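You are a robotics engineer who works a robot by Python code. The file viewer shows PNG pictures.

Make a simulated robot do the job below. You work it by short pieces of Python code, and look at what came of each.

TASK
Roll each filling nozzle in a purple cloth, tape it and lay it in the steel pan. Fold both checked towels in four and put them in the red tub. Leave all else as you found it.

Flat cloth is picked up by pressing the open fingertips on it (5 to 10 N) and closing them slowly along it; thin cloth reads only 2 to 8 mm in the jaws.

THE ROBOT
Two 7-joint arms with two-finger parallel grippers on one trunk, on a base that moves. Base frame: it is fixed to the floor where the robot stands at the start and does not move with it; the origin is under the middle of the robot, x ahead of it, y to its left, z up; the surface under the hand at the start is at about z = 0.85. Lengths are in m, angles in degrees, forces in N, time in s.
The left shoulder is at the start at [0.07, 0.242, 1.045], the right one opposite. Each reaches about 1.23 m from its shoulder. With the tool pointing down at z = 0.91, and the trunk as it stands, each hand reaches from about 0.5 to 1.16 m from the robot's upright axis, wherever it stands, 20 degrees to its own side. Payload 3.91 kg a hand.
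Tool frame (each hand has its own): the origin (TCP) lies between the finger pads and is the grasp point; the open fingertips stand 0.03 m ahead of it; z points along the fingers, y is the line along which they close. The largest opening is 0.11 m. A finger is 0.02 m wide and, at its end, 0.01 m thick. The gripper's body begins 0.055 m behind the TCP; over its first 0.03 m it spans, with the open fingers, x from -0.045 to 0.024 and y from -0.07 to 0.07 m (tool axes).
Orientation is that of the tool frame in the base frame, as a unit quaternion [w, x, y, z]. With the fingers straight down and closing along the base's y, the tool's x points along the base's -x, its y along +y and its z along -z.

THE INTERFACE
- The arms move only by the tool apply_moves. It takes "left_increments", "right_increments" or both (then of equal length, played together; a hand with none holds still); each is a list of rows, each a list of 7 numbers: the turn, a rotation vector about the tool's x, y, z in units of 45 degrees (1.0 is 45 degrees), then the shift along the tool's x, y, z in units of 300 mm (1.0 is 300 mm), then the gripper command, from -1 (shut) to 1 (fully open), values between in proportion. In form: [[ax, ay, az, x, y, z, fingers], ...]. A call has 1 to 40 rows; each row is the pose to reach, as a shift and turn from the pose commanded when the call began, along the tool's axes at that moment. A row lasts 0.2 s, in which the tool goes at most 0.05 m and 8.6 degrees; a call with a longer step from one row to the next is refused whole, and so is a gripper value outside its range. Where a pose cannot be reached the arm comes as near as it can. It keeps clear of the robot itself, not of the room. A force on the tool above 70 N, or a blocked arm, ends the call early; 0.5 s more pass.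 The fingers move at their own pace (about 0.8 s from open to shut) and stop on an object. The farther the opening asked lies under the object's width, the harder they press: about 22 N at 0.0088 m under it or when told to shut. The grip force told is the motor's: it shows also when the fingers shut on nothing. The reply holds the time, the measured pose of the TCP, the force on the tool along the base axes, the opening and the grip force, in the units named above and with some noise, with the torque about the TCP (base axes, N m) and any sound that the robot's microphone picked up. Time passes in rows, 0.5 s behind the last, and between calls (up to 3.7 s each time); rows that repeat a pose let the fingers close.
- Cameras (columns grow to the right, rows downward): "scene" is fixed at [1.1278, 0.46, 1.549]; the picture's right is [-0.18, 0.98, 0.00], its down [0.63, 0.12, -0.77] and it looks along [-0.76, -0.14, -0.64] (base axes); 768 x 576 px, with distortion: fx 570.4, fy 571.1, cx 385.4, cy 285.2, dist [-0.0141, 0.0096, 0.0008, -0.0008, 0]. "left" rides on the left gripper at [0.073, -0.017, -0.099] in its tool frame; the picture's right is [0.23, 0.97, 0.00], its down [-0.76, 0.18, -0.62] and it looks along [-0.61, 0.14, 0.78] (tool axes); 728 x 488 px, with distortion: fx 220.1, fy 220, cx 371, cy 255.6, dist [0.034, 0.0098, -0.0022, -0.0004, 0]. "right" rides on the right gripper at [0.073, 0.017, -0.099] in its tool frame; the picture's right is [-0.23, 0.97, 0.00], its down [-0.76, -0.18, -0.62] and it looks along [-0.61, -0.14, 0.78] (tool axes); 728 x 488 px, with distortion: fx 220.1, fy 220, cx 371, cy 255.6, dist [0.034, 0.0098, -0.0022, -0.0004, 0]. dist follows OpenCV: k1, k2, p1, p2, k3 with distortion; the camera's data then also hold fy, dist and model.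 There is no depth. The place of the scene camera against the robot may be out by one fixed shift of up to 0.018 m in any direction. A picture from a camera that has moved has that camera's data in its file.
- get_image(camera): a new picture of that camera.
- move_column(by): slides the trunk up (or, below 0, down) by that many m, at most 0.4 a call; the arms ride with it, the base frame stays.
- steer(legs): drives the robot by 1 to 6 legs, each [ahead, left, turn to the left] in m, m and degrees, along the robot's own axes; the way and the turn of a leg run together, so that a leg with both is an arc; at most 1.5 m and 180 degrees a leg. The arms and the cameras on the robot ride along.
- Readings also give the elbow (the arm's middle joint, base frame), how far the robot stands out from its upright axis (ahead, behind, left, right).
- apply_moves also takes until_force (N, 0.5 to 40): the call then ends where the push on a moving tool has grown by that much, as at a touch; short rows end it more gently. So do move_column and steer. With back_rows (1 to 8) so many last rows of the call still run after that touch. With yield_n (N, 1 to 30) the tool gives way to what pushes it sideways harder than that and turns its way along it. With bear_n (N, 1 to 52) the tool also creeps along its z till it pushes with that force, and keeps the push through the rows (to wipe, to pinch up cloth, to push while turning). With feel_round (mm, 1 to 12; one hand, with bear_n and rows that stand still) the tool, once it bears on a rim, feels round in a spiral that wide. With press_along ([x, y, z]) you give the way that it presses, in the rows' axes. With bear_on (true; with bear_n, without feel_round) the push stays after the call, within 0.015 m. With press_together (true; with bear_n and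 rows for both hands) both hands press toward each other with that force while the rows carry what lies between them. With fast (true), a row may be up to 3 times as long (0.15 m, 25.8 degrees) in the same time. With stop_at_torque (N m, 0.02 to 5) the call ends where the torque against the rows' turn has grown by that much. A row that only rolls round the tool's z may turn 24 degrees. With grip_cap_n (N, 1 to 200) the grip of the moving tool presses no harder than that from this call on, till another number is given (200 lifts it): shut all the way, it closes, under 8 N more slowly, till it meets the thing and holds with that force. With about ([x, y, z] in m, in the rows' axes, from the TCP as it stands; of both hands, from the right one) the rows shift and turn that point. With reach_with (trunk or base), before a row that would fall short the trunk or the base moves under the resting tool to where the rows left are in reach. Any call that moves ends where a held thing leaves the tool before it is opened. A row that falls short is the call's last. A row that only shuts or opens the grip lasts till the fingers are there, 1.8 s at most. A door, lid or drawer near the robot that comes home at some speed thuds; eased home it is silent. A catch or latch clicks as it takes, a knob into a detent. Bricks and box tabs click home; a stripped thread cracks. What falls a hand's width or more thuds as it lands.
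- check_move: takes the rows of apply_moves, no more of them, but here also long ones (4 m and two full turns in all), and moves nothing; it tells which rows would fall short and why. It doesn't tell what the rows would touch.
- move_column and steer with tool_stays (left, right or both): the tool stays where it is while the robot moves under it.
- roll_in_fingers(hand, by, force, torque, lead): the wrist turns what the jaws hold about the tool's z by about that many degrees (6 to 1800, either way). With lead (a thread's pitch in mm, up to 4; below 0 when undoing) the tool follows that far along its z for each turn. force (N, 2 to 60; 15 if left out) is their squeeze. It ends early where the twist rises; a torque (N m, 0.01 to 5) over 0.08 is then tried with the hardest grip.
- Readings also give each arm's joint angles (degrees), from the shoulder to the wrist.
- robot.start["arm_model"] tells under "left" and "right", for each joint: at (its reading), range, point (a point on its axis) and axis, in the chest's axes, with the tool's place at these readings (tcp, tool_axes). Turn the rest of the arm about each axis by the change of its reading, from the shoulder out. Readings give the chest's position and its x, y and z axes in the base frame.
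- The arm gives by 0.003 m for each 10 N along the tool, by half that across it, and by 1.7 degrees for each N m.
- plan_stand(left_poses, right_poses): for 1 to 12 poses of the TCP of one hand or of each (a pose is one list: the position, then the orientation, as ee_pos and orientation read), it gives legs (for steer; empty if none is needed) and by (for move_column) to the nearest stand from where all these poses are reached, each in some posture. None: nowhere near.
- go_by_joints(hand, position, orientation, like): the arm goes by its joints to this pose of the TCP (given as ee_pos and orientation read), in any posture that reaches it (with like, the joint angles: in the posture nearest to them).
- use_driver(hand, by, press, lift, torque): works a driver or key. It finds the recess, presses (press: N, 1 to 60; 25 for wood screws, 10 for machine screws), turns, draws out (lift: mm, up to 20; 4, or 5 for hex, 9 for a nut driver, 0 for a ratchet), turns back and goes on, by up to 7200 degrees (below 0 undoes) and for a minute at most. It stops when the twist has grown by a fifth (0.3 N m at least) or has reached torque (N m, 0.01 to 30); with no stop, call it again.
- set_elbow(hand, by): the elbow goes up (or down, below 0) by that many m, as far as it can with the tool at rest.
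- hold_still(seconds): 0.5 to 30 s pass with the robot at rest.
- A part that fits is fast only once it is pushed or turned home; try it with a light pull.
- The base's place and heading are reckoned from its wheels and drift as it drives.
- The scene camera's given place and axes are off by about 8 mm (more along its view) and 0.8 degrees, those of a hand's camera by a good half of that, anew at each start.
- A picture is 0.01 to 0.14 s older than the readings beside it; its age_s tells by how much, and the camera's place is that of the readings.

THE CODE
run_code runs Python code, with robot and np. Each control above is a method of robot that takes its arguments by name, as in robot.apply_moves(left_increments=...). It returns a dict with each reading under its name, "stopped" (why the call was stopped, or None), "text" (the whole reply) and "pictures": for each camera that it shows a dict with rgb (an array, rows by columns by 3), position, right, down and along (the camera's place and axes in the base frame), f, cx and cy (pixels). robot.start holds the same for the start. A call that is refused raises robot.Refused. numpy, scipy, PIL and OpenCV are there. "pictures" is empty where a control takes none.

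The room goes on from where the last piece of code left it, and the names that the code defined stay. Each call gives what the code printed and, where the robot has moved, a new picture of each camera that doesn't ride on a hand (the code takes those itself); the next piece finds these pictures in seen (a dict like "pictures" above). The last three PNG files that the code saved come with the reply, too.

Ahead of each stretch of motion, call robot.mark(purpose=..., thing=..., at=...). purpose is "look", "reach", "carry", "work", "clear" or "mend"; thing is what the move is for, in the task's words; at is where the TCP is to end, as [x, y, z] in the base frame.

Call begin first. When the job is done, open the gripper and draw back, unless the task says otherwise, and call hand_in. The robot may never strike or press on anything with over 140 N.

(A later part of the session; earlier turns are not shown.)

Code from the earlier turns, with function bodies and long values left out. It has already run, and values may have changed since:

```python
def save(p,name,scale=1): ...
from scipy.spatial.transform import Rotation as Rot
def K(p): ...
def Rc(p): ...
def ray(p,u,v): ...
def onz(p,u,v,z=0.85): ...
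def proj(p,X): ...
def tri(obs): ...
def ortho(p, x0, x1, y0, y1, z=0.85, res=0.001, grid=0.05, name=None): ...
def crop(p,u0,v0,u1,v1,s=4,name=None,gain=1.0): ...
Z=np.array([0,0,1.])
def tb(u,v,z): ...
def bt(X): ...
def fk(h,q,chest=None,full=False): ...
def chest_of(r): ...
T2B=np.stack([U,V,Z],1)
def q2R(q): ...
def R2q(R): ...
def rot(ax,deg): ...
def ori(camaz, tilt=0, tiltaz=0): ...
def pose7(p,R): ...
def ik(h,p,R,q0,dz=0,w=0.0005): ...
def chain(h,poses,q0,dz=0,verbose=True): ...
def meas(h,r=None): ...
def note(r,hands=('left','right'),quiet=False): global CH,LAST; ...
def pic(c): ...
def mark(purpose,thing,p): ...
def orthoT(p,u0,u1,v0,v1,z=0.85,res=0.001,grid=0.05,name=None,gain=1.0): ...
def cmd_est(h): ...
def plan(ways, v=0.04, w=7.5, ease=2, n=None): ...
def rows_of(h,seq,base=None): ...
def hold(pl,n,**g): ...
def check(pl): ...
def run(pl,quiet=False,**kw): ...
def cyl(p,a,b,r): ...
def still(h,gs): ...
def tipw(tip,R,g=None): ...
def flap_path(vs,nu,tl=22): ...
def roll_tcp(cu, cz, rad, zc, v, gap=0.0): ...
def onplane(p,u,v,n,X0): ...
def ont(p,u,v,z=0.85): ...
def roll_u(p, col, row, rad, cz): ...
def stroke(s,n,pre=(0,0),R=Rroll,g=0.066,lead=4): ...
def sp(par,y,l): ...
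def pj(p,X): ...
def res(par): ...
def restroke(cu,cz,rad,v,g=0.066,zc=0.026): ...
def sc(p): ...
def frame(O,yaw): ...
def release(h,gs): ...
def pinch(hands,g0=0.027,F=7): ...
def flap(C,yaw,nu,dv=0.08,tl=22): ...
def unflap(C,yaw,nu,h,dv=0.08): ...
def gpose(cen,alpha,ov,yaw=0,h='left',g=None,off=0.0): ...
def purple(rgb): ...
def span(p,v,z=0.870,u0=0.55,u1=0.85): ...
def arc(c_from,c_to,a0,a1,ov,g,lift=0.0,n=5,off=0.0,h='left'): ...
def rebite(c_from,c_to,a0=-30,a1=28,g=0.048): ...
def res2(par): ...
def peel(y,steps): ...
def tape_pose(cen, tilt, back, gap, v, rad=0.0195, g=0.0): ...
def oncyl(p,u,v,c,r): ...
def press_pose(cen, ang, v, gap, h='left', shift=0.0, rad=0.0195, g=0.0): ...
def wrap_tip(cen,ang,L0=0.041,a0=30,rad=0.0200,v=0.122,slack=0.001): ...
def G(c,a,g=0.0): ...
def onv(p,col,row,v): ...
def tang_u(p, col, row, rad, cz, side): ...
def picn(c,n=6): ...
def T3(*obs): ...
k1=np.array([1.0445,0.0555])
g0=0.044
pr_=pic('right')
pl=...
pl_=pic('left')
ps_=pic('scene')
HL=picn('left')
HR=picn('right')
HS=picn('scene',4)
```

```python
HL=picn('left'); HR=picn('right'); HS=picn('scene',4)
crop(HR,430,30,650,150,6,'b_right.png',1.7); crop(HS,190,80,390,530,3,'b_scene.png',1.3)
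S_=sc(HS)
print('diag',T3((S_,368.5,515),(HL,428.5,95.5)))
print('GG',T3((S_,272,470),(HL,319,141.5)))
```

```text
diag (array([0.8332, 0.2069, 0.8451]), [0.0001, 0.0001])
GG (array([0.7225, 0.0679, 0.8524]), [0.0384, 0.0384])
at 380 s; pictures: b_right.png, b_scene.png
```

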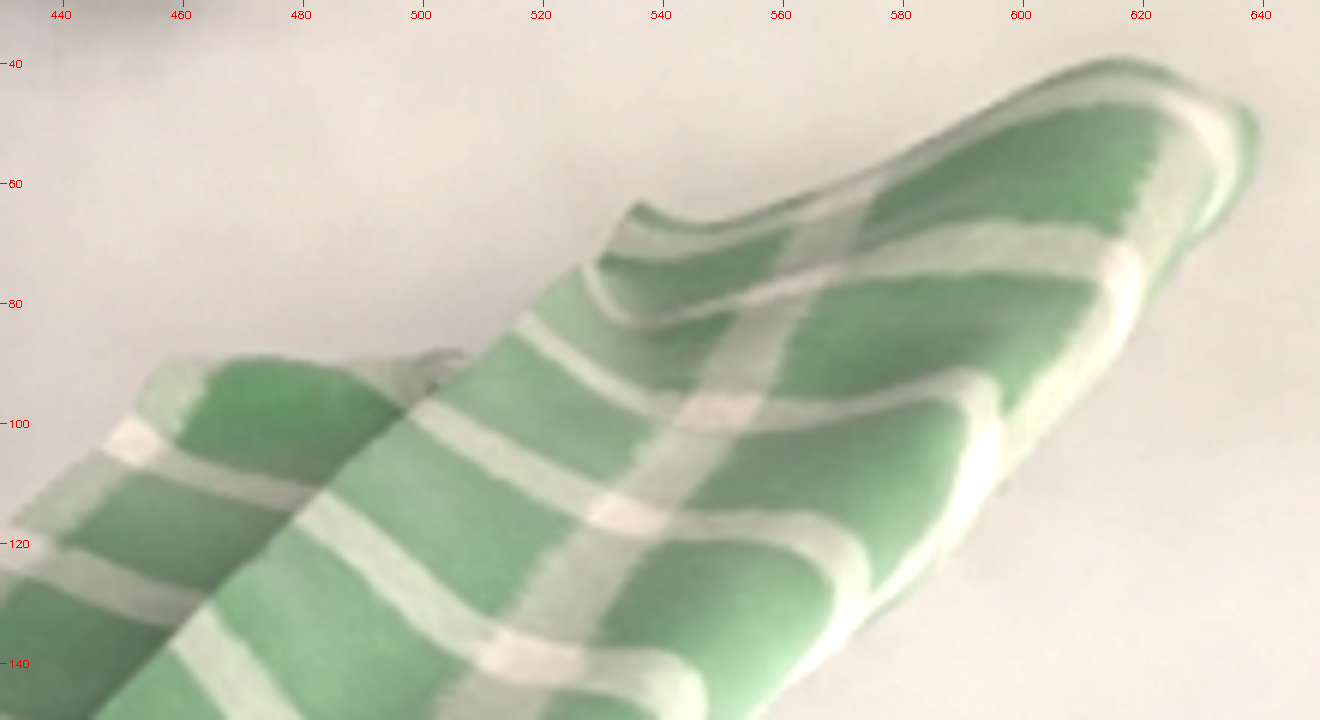

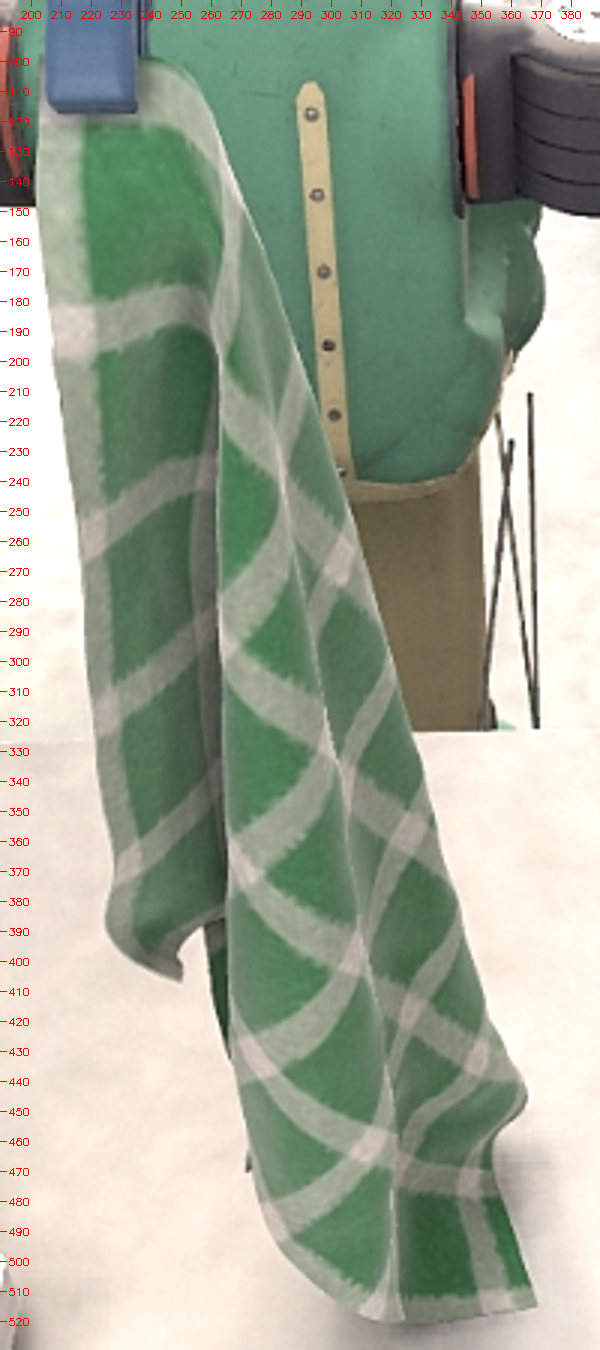

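```python
P=[T3((S_,a,b),(HR,c,d)) for a,b,c,d in [(214,190,377,179),(220,253,408,148),(225,317,434,122),(232,367,451,103),(250,405,505,88),(272,470,536,63)]]
for p_ in P: print(p_)
print([round(np.linalg.norm(P[i+1][0]-P[i][0]),4) for i in range(4)])
p,R=meas('right'); tipR=bt(p+0.03*R[:,2]); print('tips',tipR, np.linalg.norm(P[5][0]-tipR), np.linalg.norm(P[4][0]-tipR))
print('loop',T3((HL,319,141.5),(HR,617,39)))
crop(HR,340,130,480,260,7,'b_right.png',1.7)
```

```text
(array([0.8206, 0.0962, 1.3224]), [0.0, 0.0])
(array([0.8271, 0.0918, 1.2665]), [0.0, 0.0])
(array([0.8355, 0.0868, 1.2023]), [0.0008, 0.0008])
(array([0.8434, 0.0831, 1.1449]), [0.0006, 0.0006])
(array([0.8148, 0.0872, 1.0546]), [0.0046, 0.0046])
(array([0.8121, 0.0883, 0.9213]), [0.0009, 0.0009])
[np.float64(0.0564), np.float64(0.0649), np.float64(0.0581), np.float64(0.0948)]
tips [0.7964 0.1084 1.3634] 0.4427943376104867 0.31003410361240036
loop (array([0.7138, 0.093 , 0.8861]), [0.0184, 0.0184])
at 380 s; pictures: b_right.png
```

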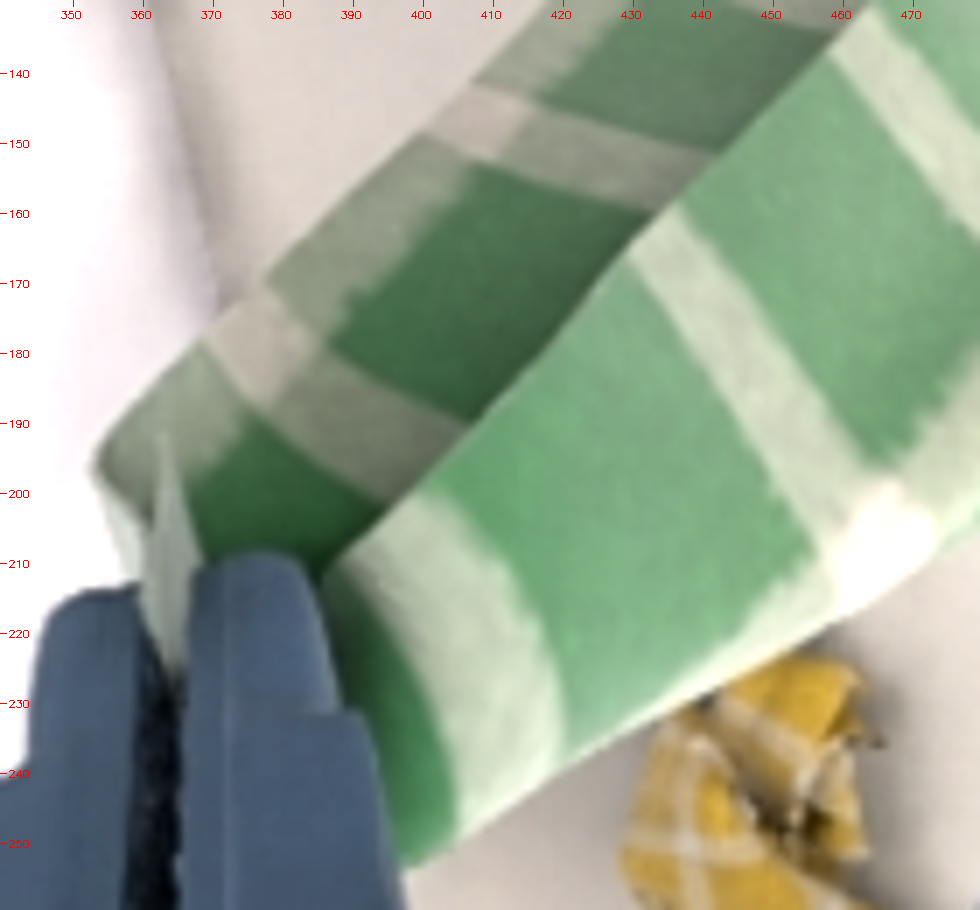

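```python
Rp=ori(10,45,100)
def Rz(a): return rot(Z,a)
pl=plan({'right':[((0.74,0.10,1.435),ori(-72,42,18),0),((0.68,0.06,1.455),ori(-30,44,60),0),((0.66,0.03,1.455),Rp,0)],
         'left':[(None,None,None),((0.73,0.34,1.02),ori(90,62,-90),0.04),((0.70,0.31,1.01),ori(90,70,-90),0.04)]},v=0.02,w=5.5,ease=3)
check(pl)
```

```text
22 rows; every row is in reach
at 380 s; pictures: scene
```

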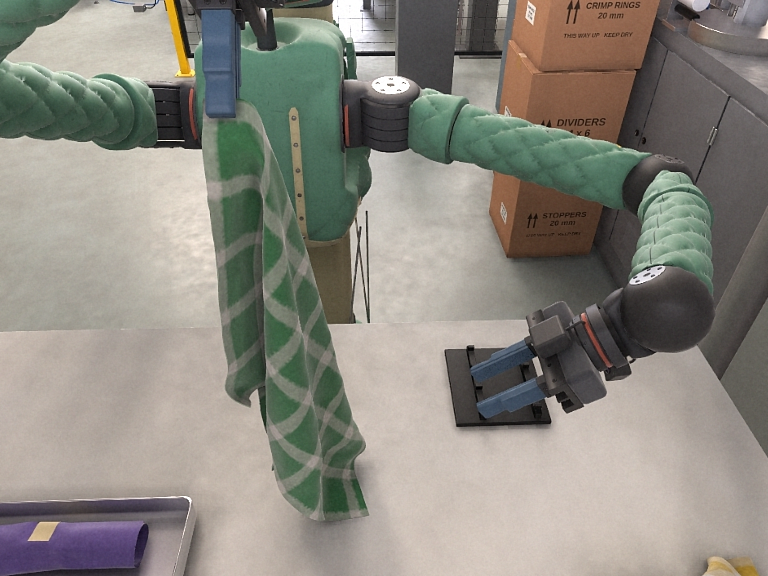

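```python
mark('carry','green checked towel',tb(0.66,0.03,1.455))
r=run(pl)
ps_=pic('scene'); pl_=pic('left'); save(ps_,'a_scene.png',2); save(pl_,'a_left.png',2)
```

```text
t 385.0 stopped: None
  right uvz [0.6604 0.0301 1.4547] F(uvz) [ 0.1 -0.4 -0.9] w 0.0025 gf 22.4 q [102.  18. -41.  81. -63. 101.  74.]
  left uvz [0.6999 0.3099 1.0098] F(uvz) [-0.5 -0.7 -0.8] w 0.0414 gf 0.1 q [ 74.  68. -67. 106. 147. -60. -67.]
   ["left joints allow a turn about the tool's z of: [130.0, -250.0]", "right joints allow a turn about the tool's z of: [150.0, -250.0]"]
at 386 s; pictures: scene, a_scene.png, a_left.png
```

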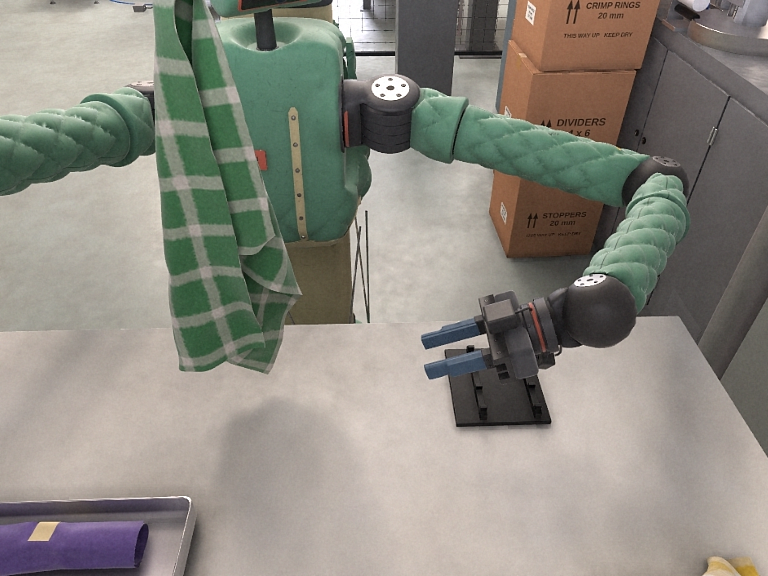

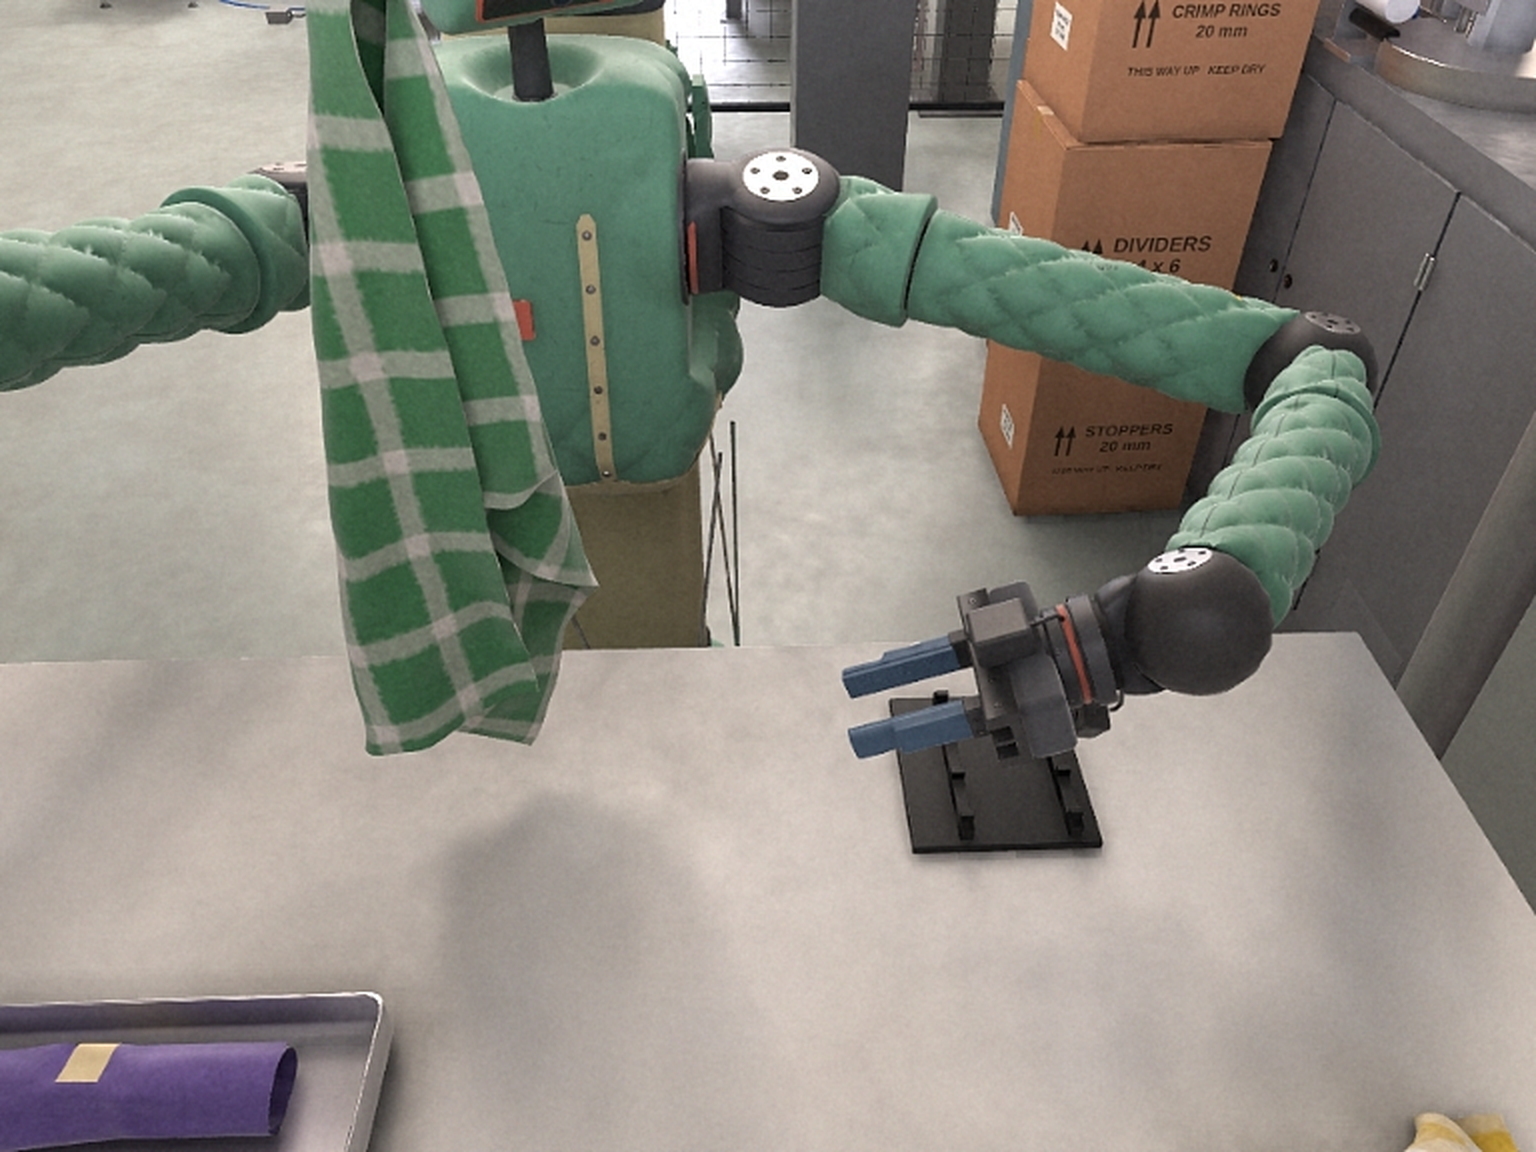

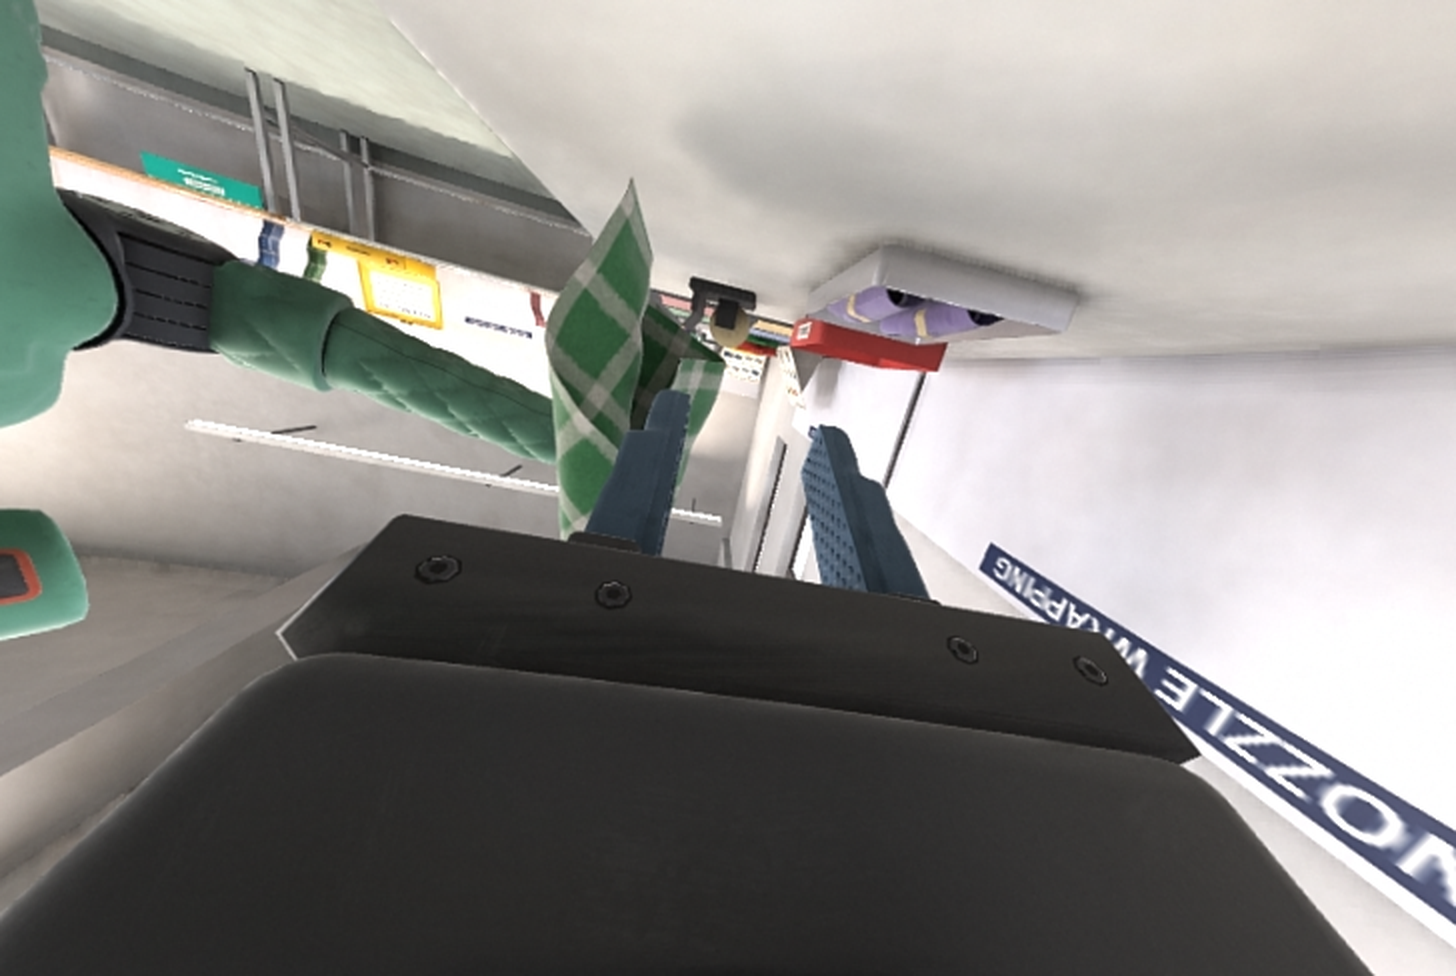

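```python
HL=picn('left',3); HS=picn('scene',3); HR=picn('right',3)
crop(HS,160,260,320,390,7,'b_scene.png',1.3); crop(HL,270,80,390,270,7,'b_left.png',1.4); save(HR,'a_right.png',2)
```

```text
at 387 s; pictures: b_scene.png, b_left.png, a_right.png
```

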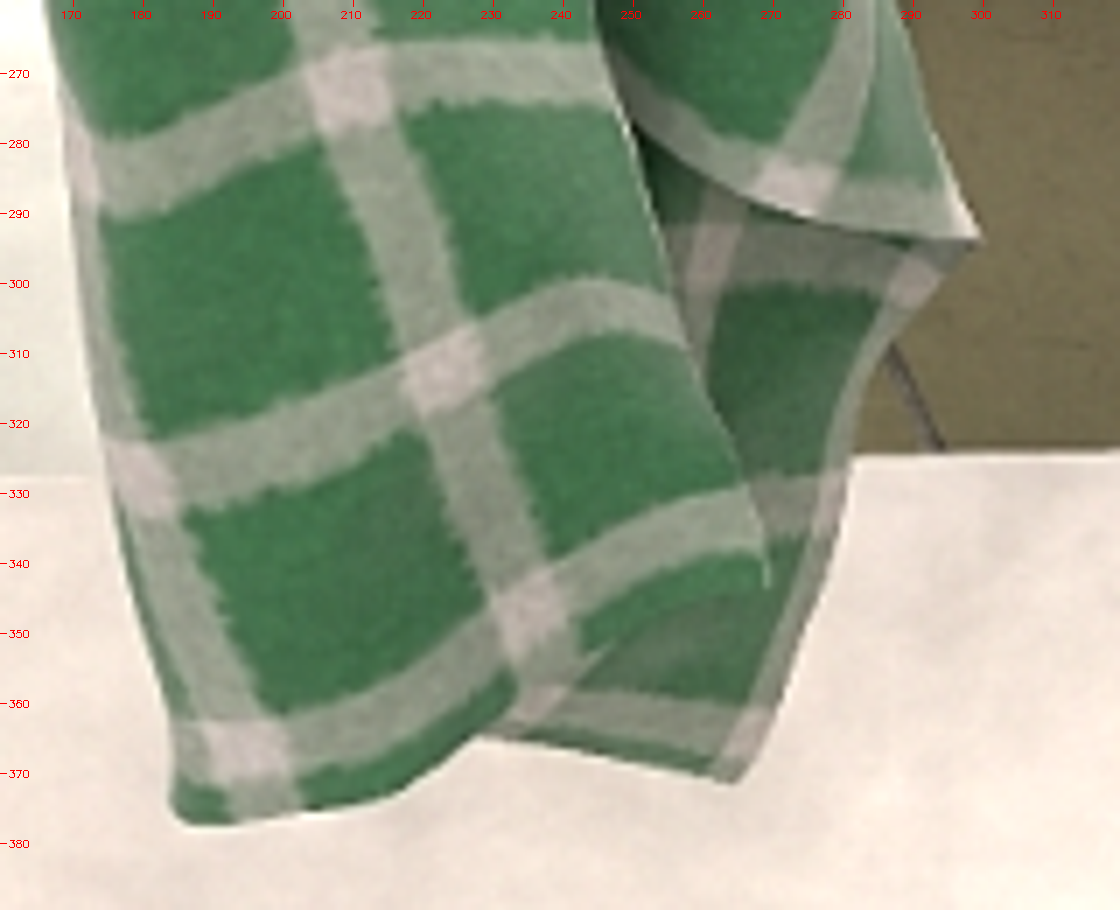

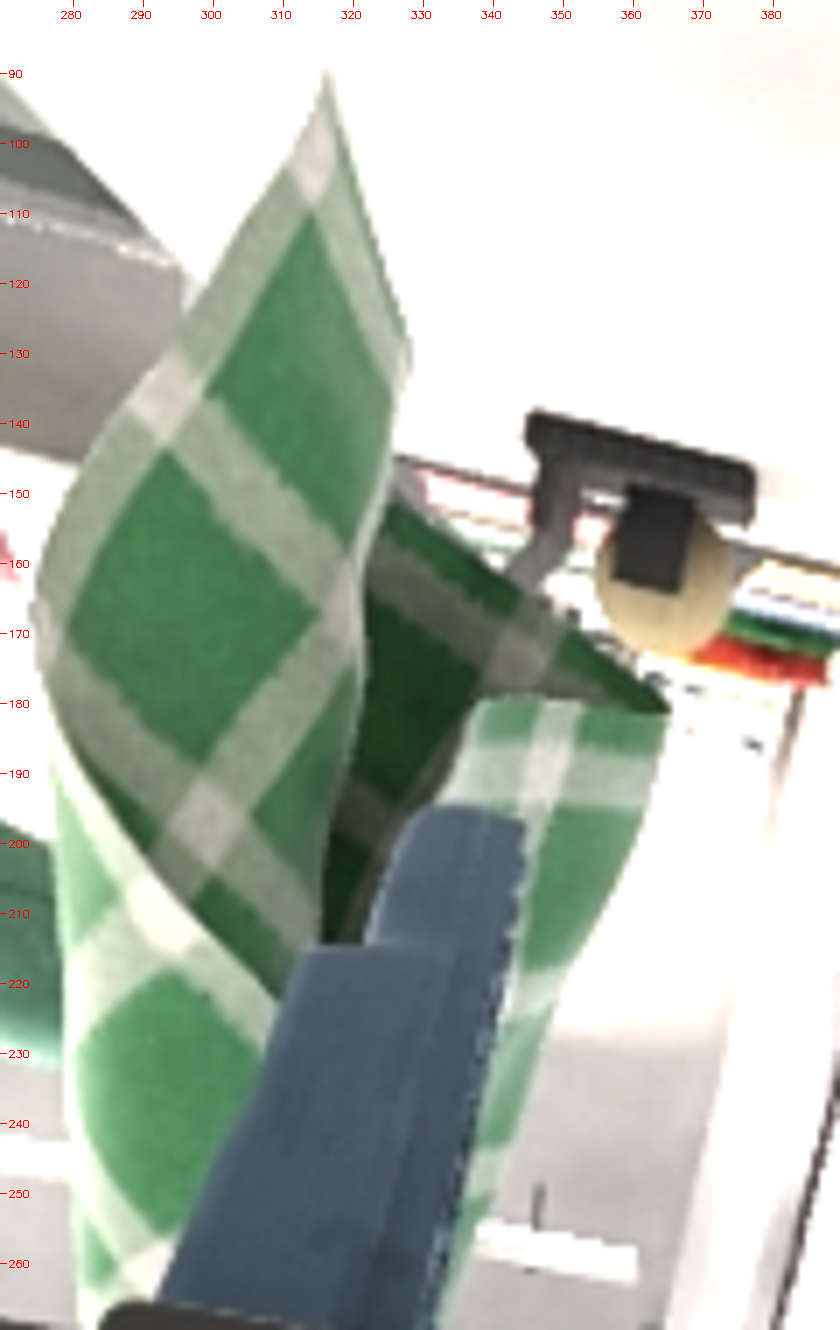

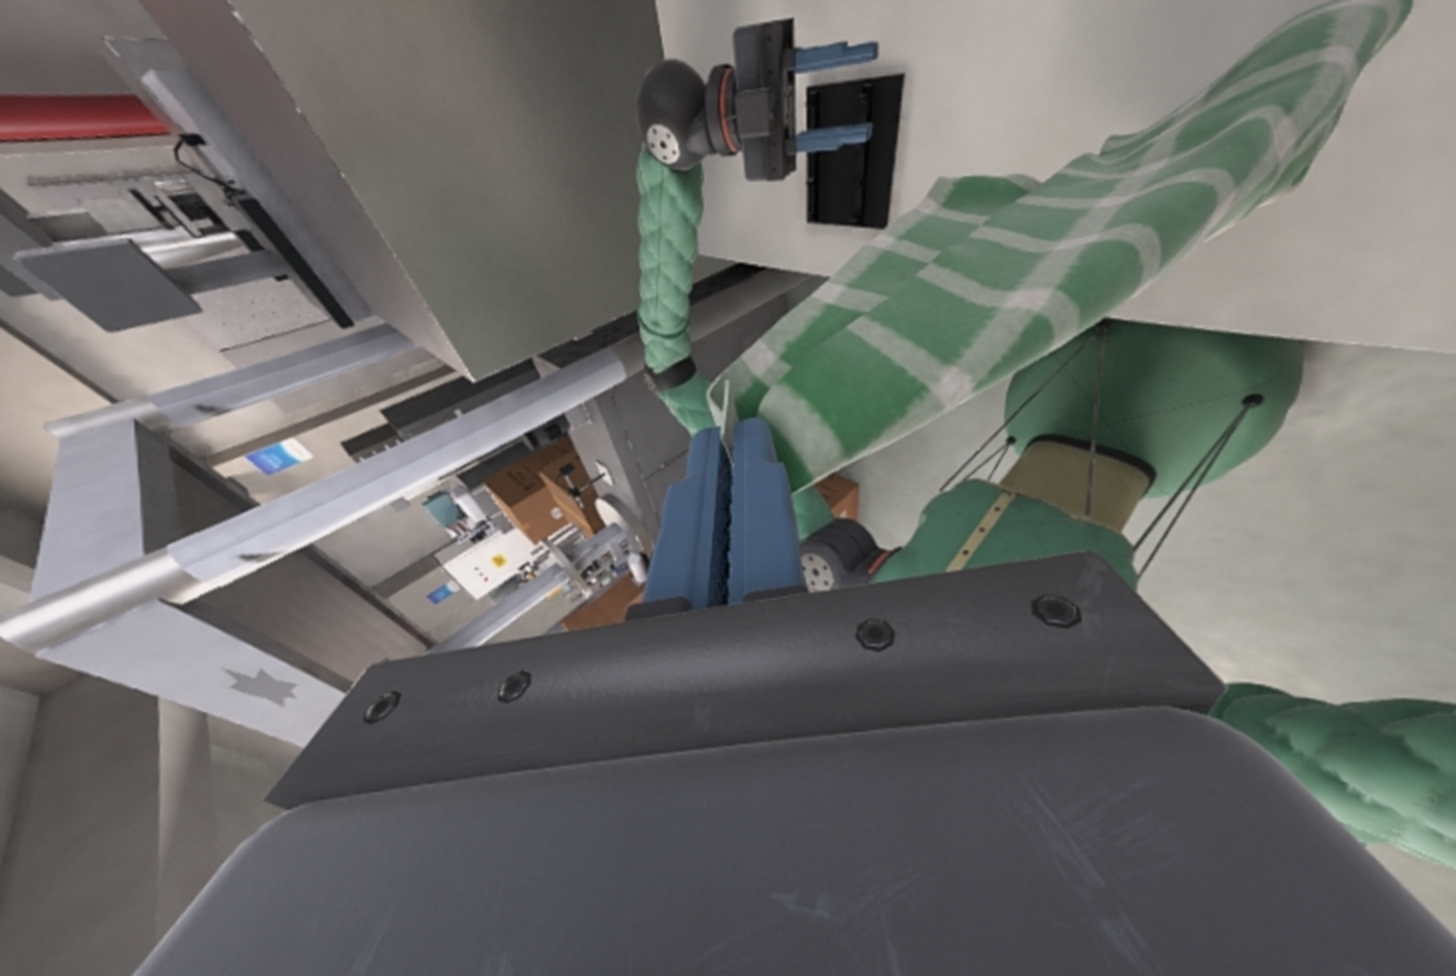

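```python
S_=sc(HS)
for nm,o in dict(corner=(269.3,343.5,338,179.3),cross1=(235.5,347,349,190),loop=(200,376,365,181),edge_stripe=(266,333,334.5,190),diag=(264.5,371,316,90),bulge=(299.5,293.5,275,167),cross_in=(195,367,362,190)).items():
    print(nm,T3((S_,o[0],o[1]),(HL,o[2],o[3])))
```

```text
corner (array([0.6581, 0.0743, 0.9822]), [0.0036, 0.0036])
cross1 (array([0.6765, 0.0335, 0.9957]), [0.0036, 0.0036])
loop (array([ 0.7043, -0.0118,  0.9743]), [0.0014, 0.0014])
edge_stripe (array([0.6549, 0.0714, 0.9988]), [0.004, 0.004])
diag (array([0.6092, 0.0468, 0.8731]), [0.0027, 0.0027])
bulge (array([0.5733, 0.1072, 0.9899]), [0.0108, 0.0108])
cross_in (array([ 0.7026, -0.0153,  0.991 ]), [0.0008, 0.0008])
at 387 s; pictures: none, as the robot has not moved
```

```python
az=-76; Rg=ori(az+180,80,az); zg=bt(Rg[:,2])
tipG=np.array([0.6665,0.056,0.992])
mark('reach','green checked towel',T2B@tipw(tipG,Rg)[0])
pl=plan({'left':[tipw(tipG-zg*0.12,Rg,0.036),tipw(tipG-zg*0.055,Rg,0.036)]},v=[0.035,0.025],ease=2)
check(pl); r=run(pl)
HL=picn('left',3); HS=picn('scene',3)
crop(HS,200,270,360,400,6,'b_scene.png',1.3); crop(HL,270,90,450,290,5,'b_left.png',1.4)
print(pj(HL,[(0.6581,0.0743,0.9822),tipG]),pj(sc(HS),[tipG]))
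```

```text
9 rows; every row is in reach
t 389.6 stopped: None
  left uvz [0.6461 0.1372 1.0078] F(uvz) [ 0.2 -0.5 -1.2] w 0.0356 gf 0.1 q [ 78.  64. -76. 124. 134. -23. -48.]
   ["left joints allow a turn about the tool's z of: [140.0, -240.0]"]
[[372.499  181.8118]
 [373.1567 190.0018]] [[253.8754 345.8446]]
at 390 s; pictures: scene, b_scene.png, b_left.png
```

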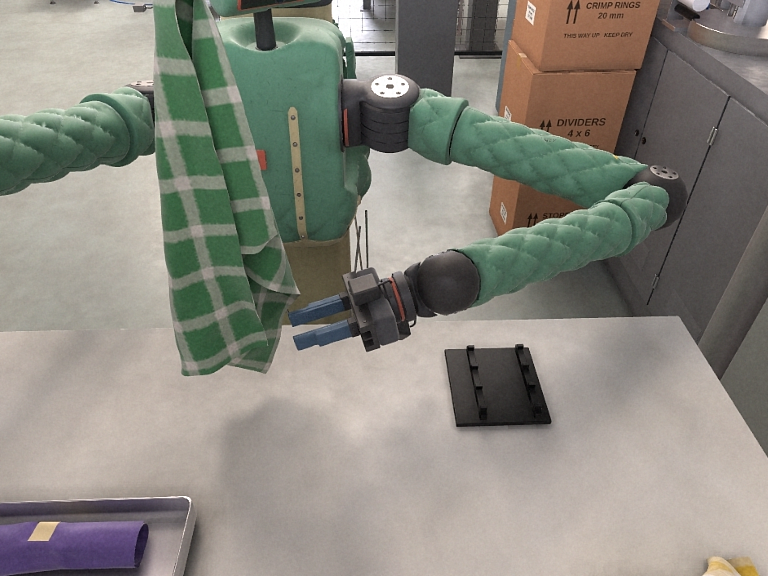

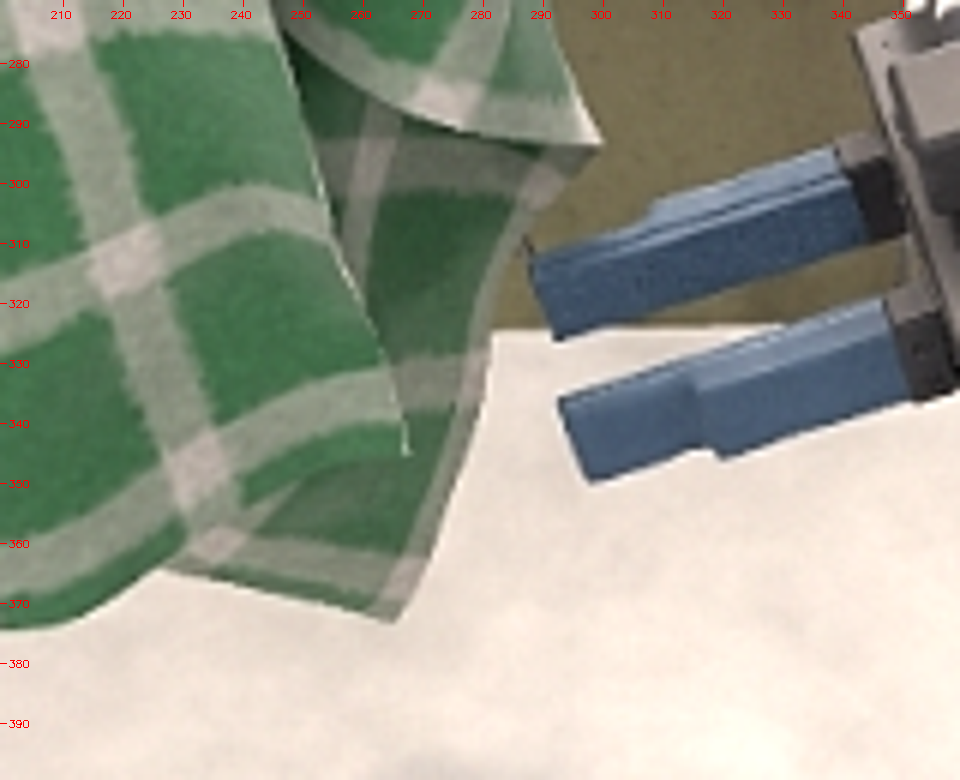

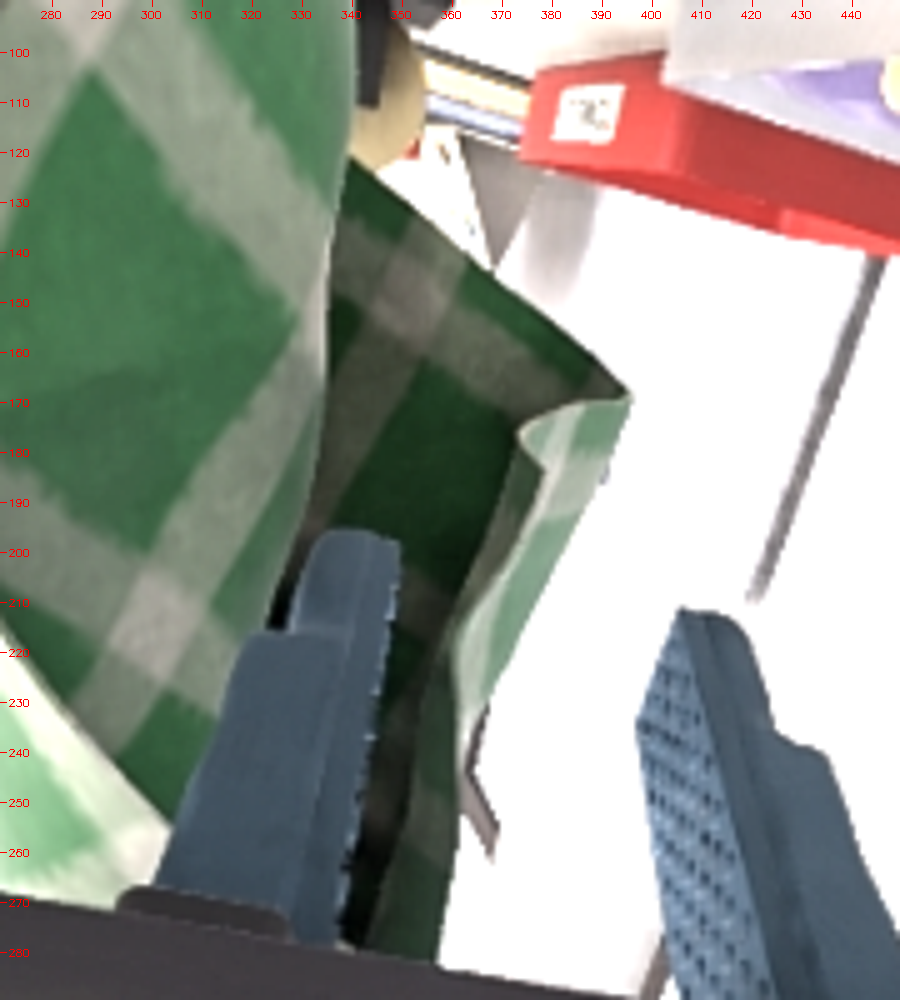

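```python
p,R=meas('left'); tipL=bt(p+0.03*R[:,2]); yL=bt(R[:,1]); xL=bt(R[:,0])
far=tipL+yL*(0.018+0.008)*np.sign(yL[0])
pred=pj(sc(HS),[far])[0]; off=np.array([295.5,343])-pred; print('pred',pred,'off',off)
K=T3((sc(HS),267.5-off[0],345.5-off[1]),(HL,378.5,184)); print(K)
K=K[0]; d=K-tipL; print('corner in tool axes from the tips',d@xL,d@yL,d@zg)
tipG=tipL+xL*(d@xL-0.011)+yL*(d@yL)+zg*(d@zg+0.022)
pl=plan({'left':[tipw(tipG,Rg,0.034)]},v=0.014,ease=1); hold(pl,1,left=0.015); hold(pl,3,left=0.0)
r=run(pl)
HL=pic('left'); HS=pic('scene')
crop(HS,200,270,360,400,6,'b_scene.png',1.3); crop(HL,270,90,450,290,5,'b_left.png',1.4)
```

```text
pred [295.8251 345.7669] off [-0.3251 -2.7669]
(array([0.6635, 0.0733, 0.9833]), [0.0002, 0.0002])
corner in tool axes from the tips 0.012661011571988434 0.0016628151471199868 0.03943236188462375
t 392.4 stopped: None
  left uvz [0.6621 0.0795 0.9953] F(uvz) [ 0.5 -0.1 -1.5] w 0.002 gf 21.8 q [ 82.  58. -82. 123. 128. -18. -42.]
   ["left joints allow a turn about the tool's z of: [150.0, -240.0]"]
at 392 s; pictures: scene, b_scene.png, b_left.png
```

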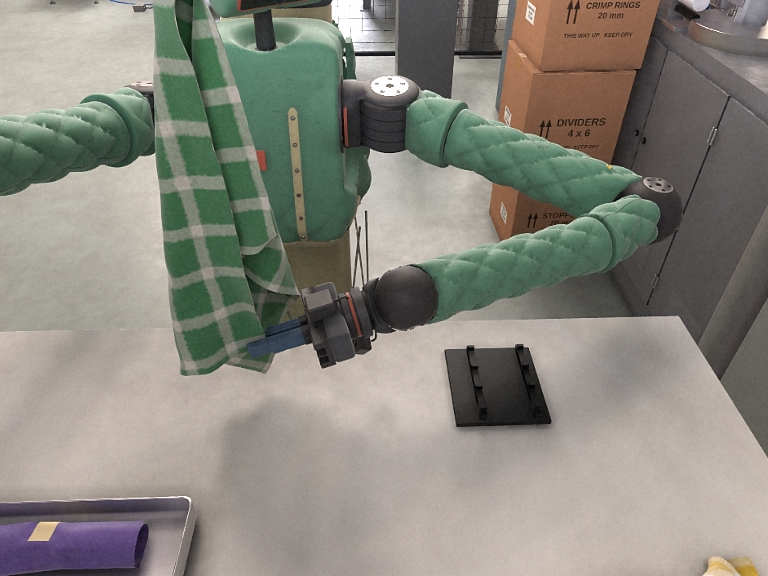

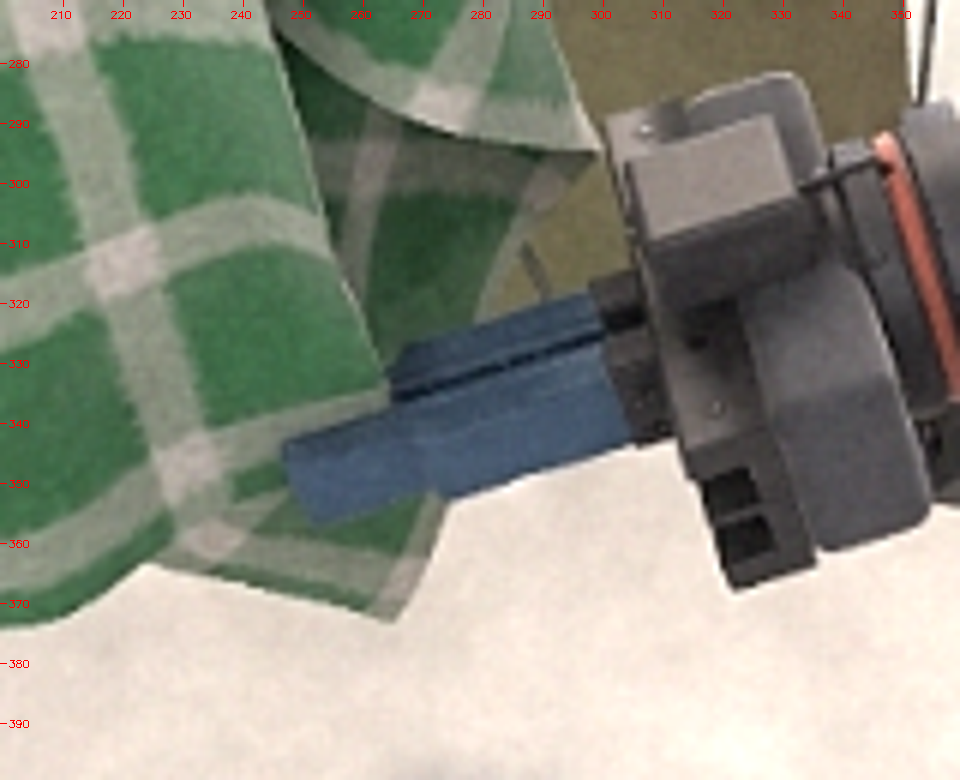

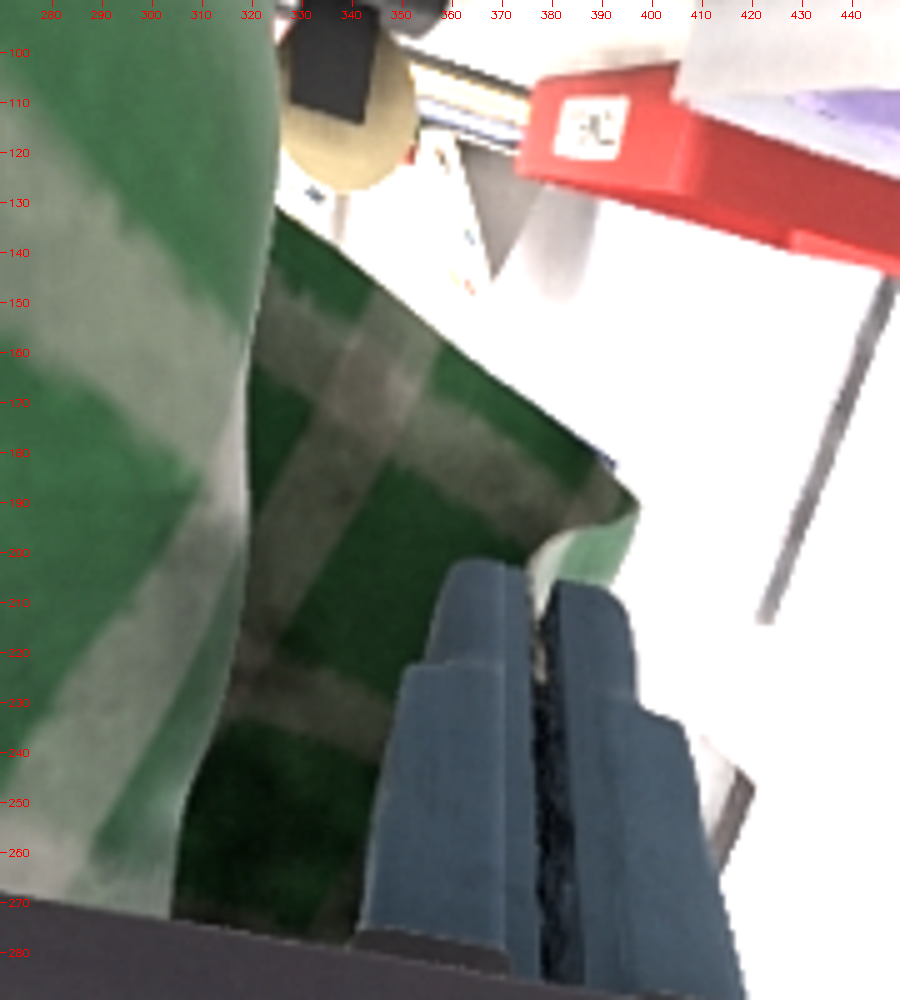

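```python
def tips(h):
    p,R=meas(h); return bt(p+0.03*R[:,2])
tl,tr=tips('left'),tips('right'); print(tl,tr,np.linalg.norm(tl-tr))
vc=-0.03
Rl1,Rr1=ori(90,20,0),ori(-90,20,0)
Rl0,Rr0=meas('left')[1],meas('right')[1]
def slerp(Ra,Rb,s): return (Rot.from_rotvec(Rot.from_matrix(Rb@Ra.T).as_rotvec()*s)*Rot.from_matrix(Ra)).as_matrix()
m0=(tl+tr)/2; m1=np.array([0.56,vc,1.235]); ways={'left':[],'right':[]}
for s in (0.2,0.4,0.6,0.8,1.0):
    a=np.radians(-90+93*s); d=0.44+0.015*s**3; m=m0+(m1-m0)*s+np.array([0,0,0.03*np.sin(np.pi*s)])
    e=np.array([0,np.cos(a),np.sin(a)])*d/2
    ways['left'].append(tipw(m+e,slerp(Rl0,Rl1,s),0)); ways['right'].append(tipw(m-e,slerp(Rr0,Rr1,s),0))
pl=plan(ways,v=0.022,w=5.5,ease=3); check(pl)
```

```text
[0.6691 0.0508 0.9901] [0.6569 0.0512 1.4334] 0.4434079336097302
23 rows; every row is in reach
at 392 s; pictures: scene
```

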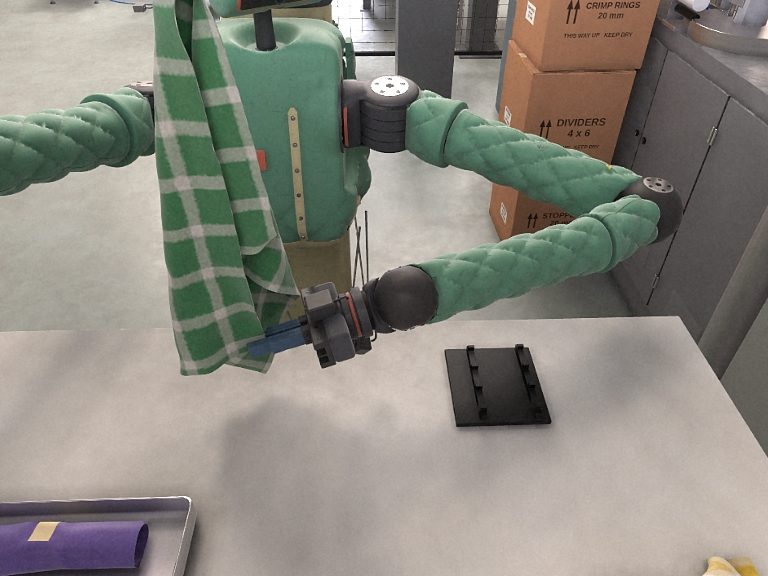

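```python
mark('work','green checked towel',T2B@ways['left'][-1][0])
r=run(pl)
save(pic('scene'),'a_scene.png',2); pl_=pic('left'); pr_=pic('right'); save(pl_,'a_left.png',1); save(pr_,'a_right.png',1)
print(tips('left'),tips('right'))
```

```text
t 398.2 stopped: None
  left uvz [0.5477 0.1964 1.2743] F(uvz) [ 0.2 -0.5 -0.8] w 0.002 gf 22.1 q [135.  50. -92. 119. 112. -97. -20.]
  right uvz [ 0.5496 -0.2561  1.2507] F(uvz) [-0.2  0.9  0.2] w 0.0025 gf 21.7 q [122.  59. -79. 121. -73. 105. 155.]
   ["left joints allow a turn about the tool's z of: [150.0, -200.0]", "right joints allow a turn about the tool's z of: [20.0, -330.0]"]
[0.5579 0.1964 1.2461] [ 0.5597 -0.256   1.2225]
at 401 s; pictures: scene, a_scene.png, a_left.png, a_right.png
```

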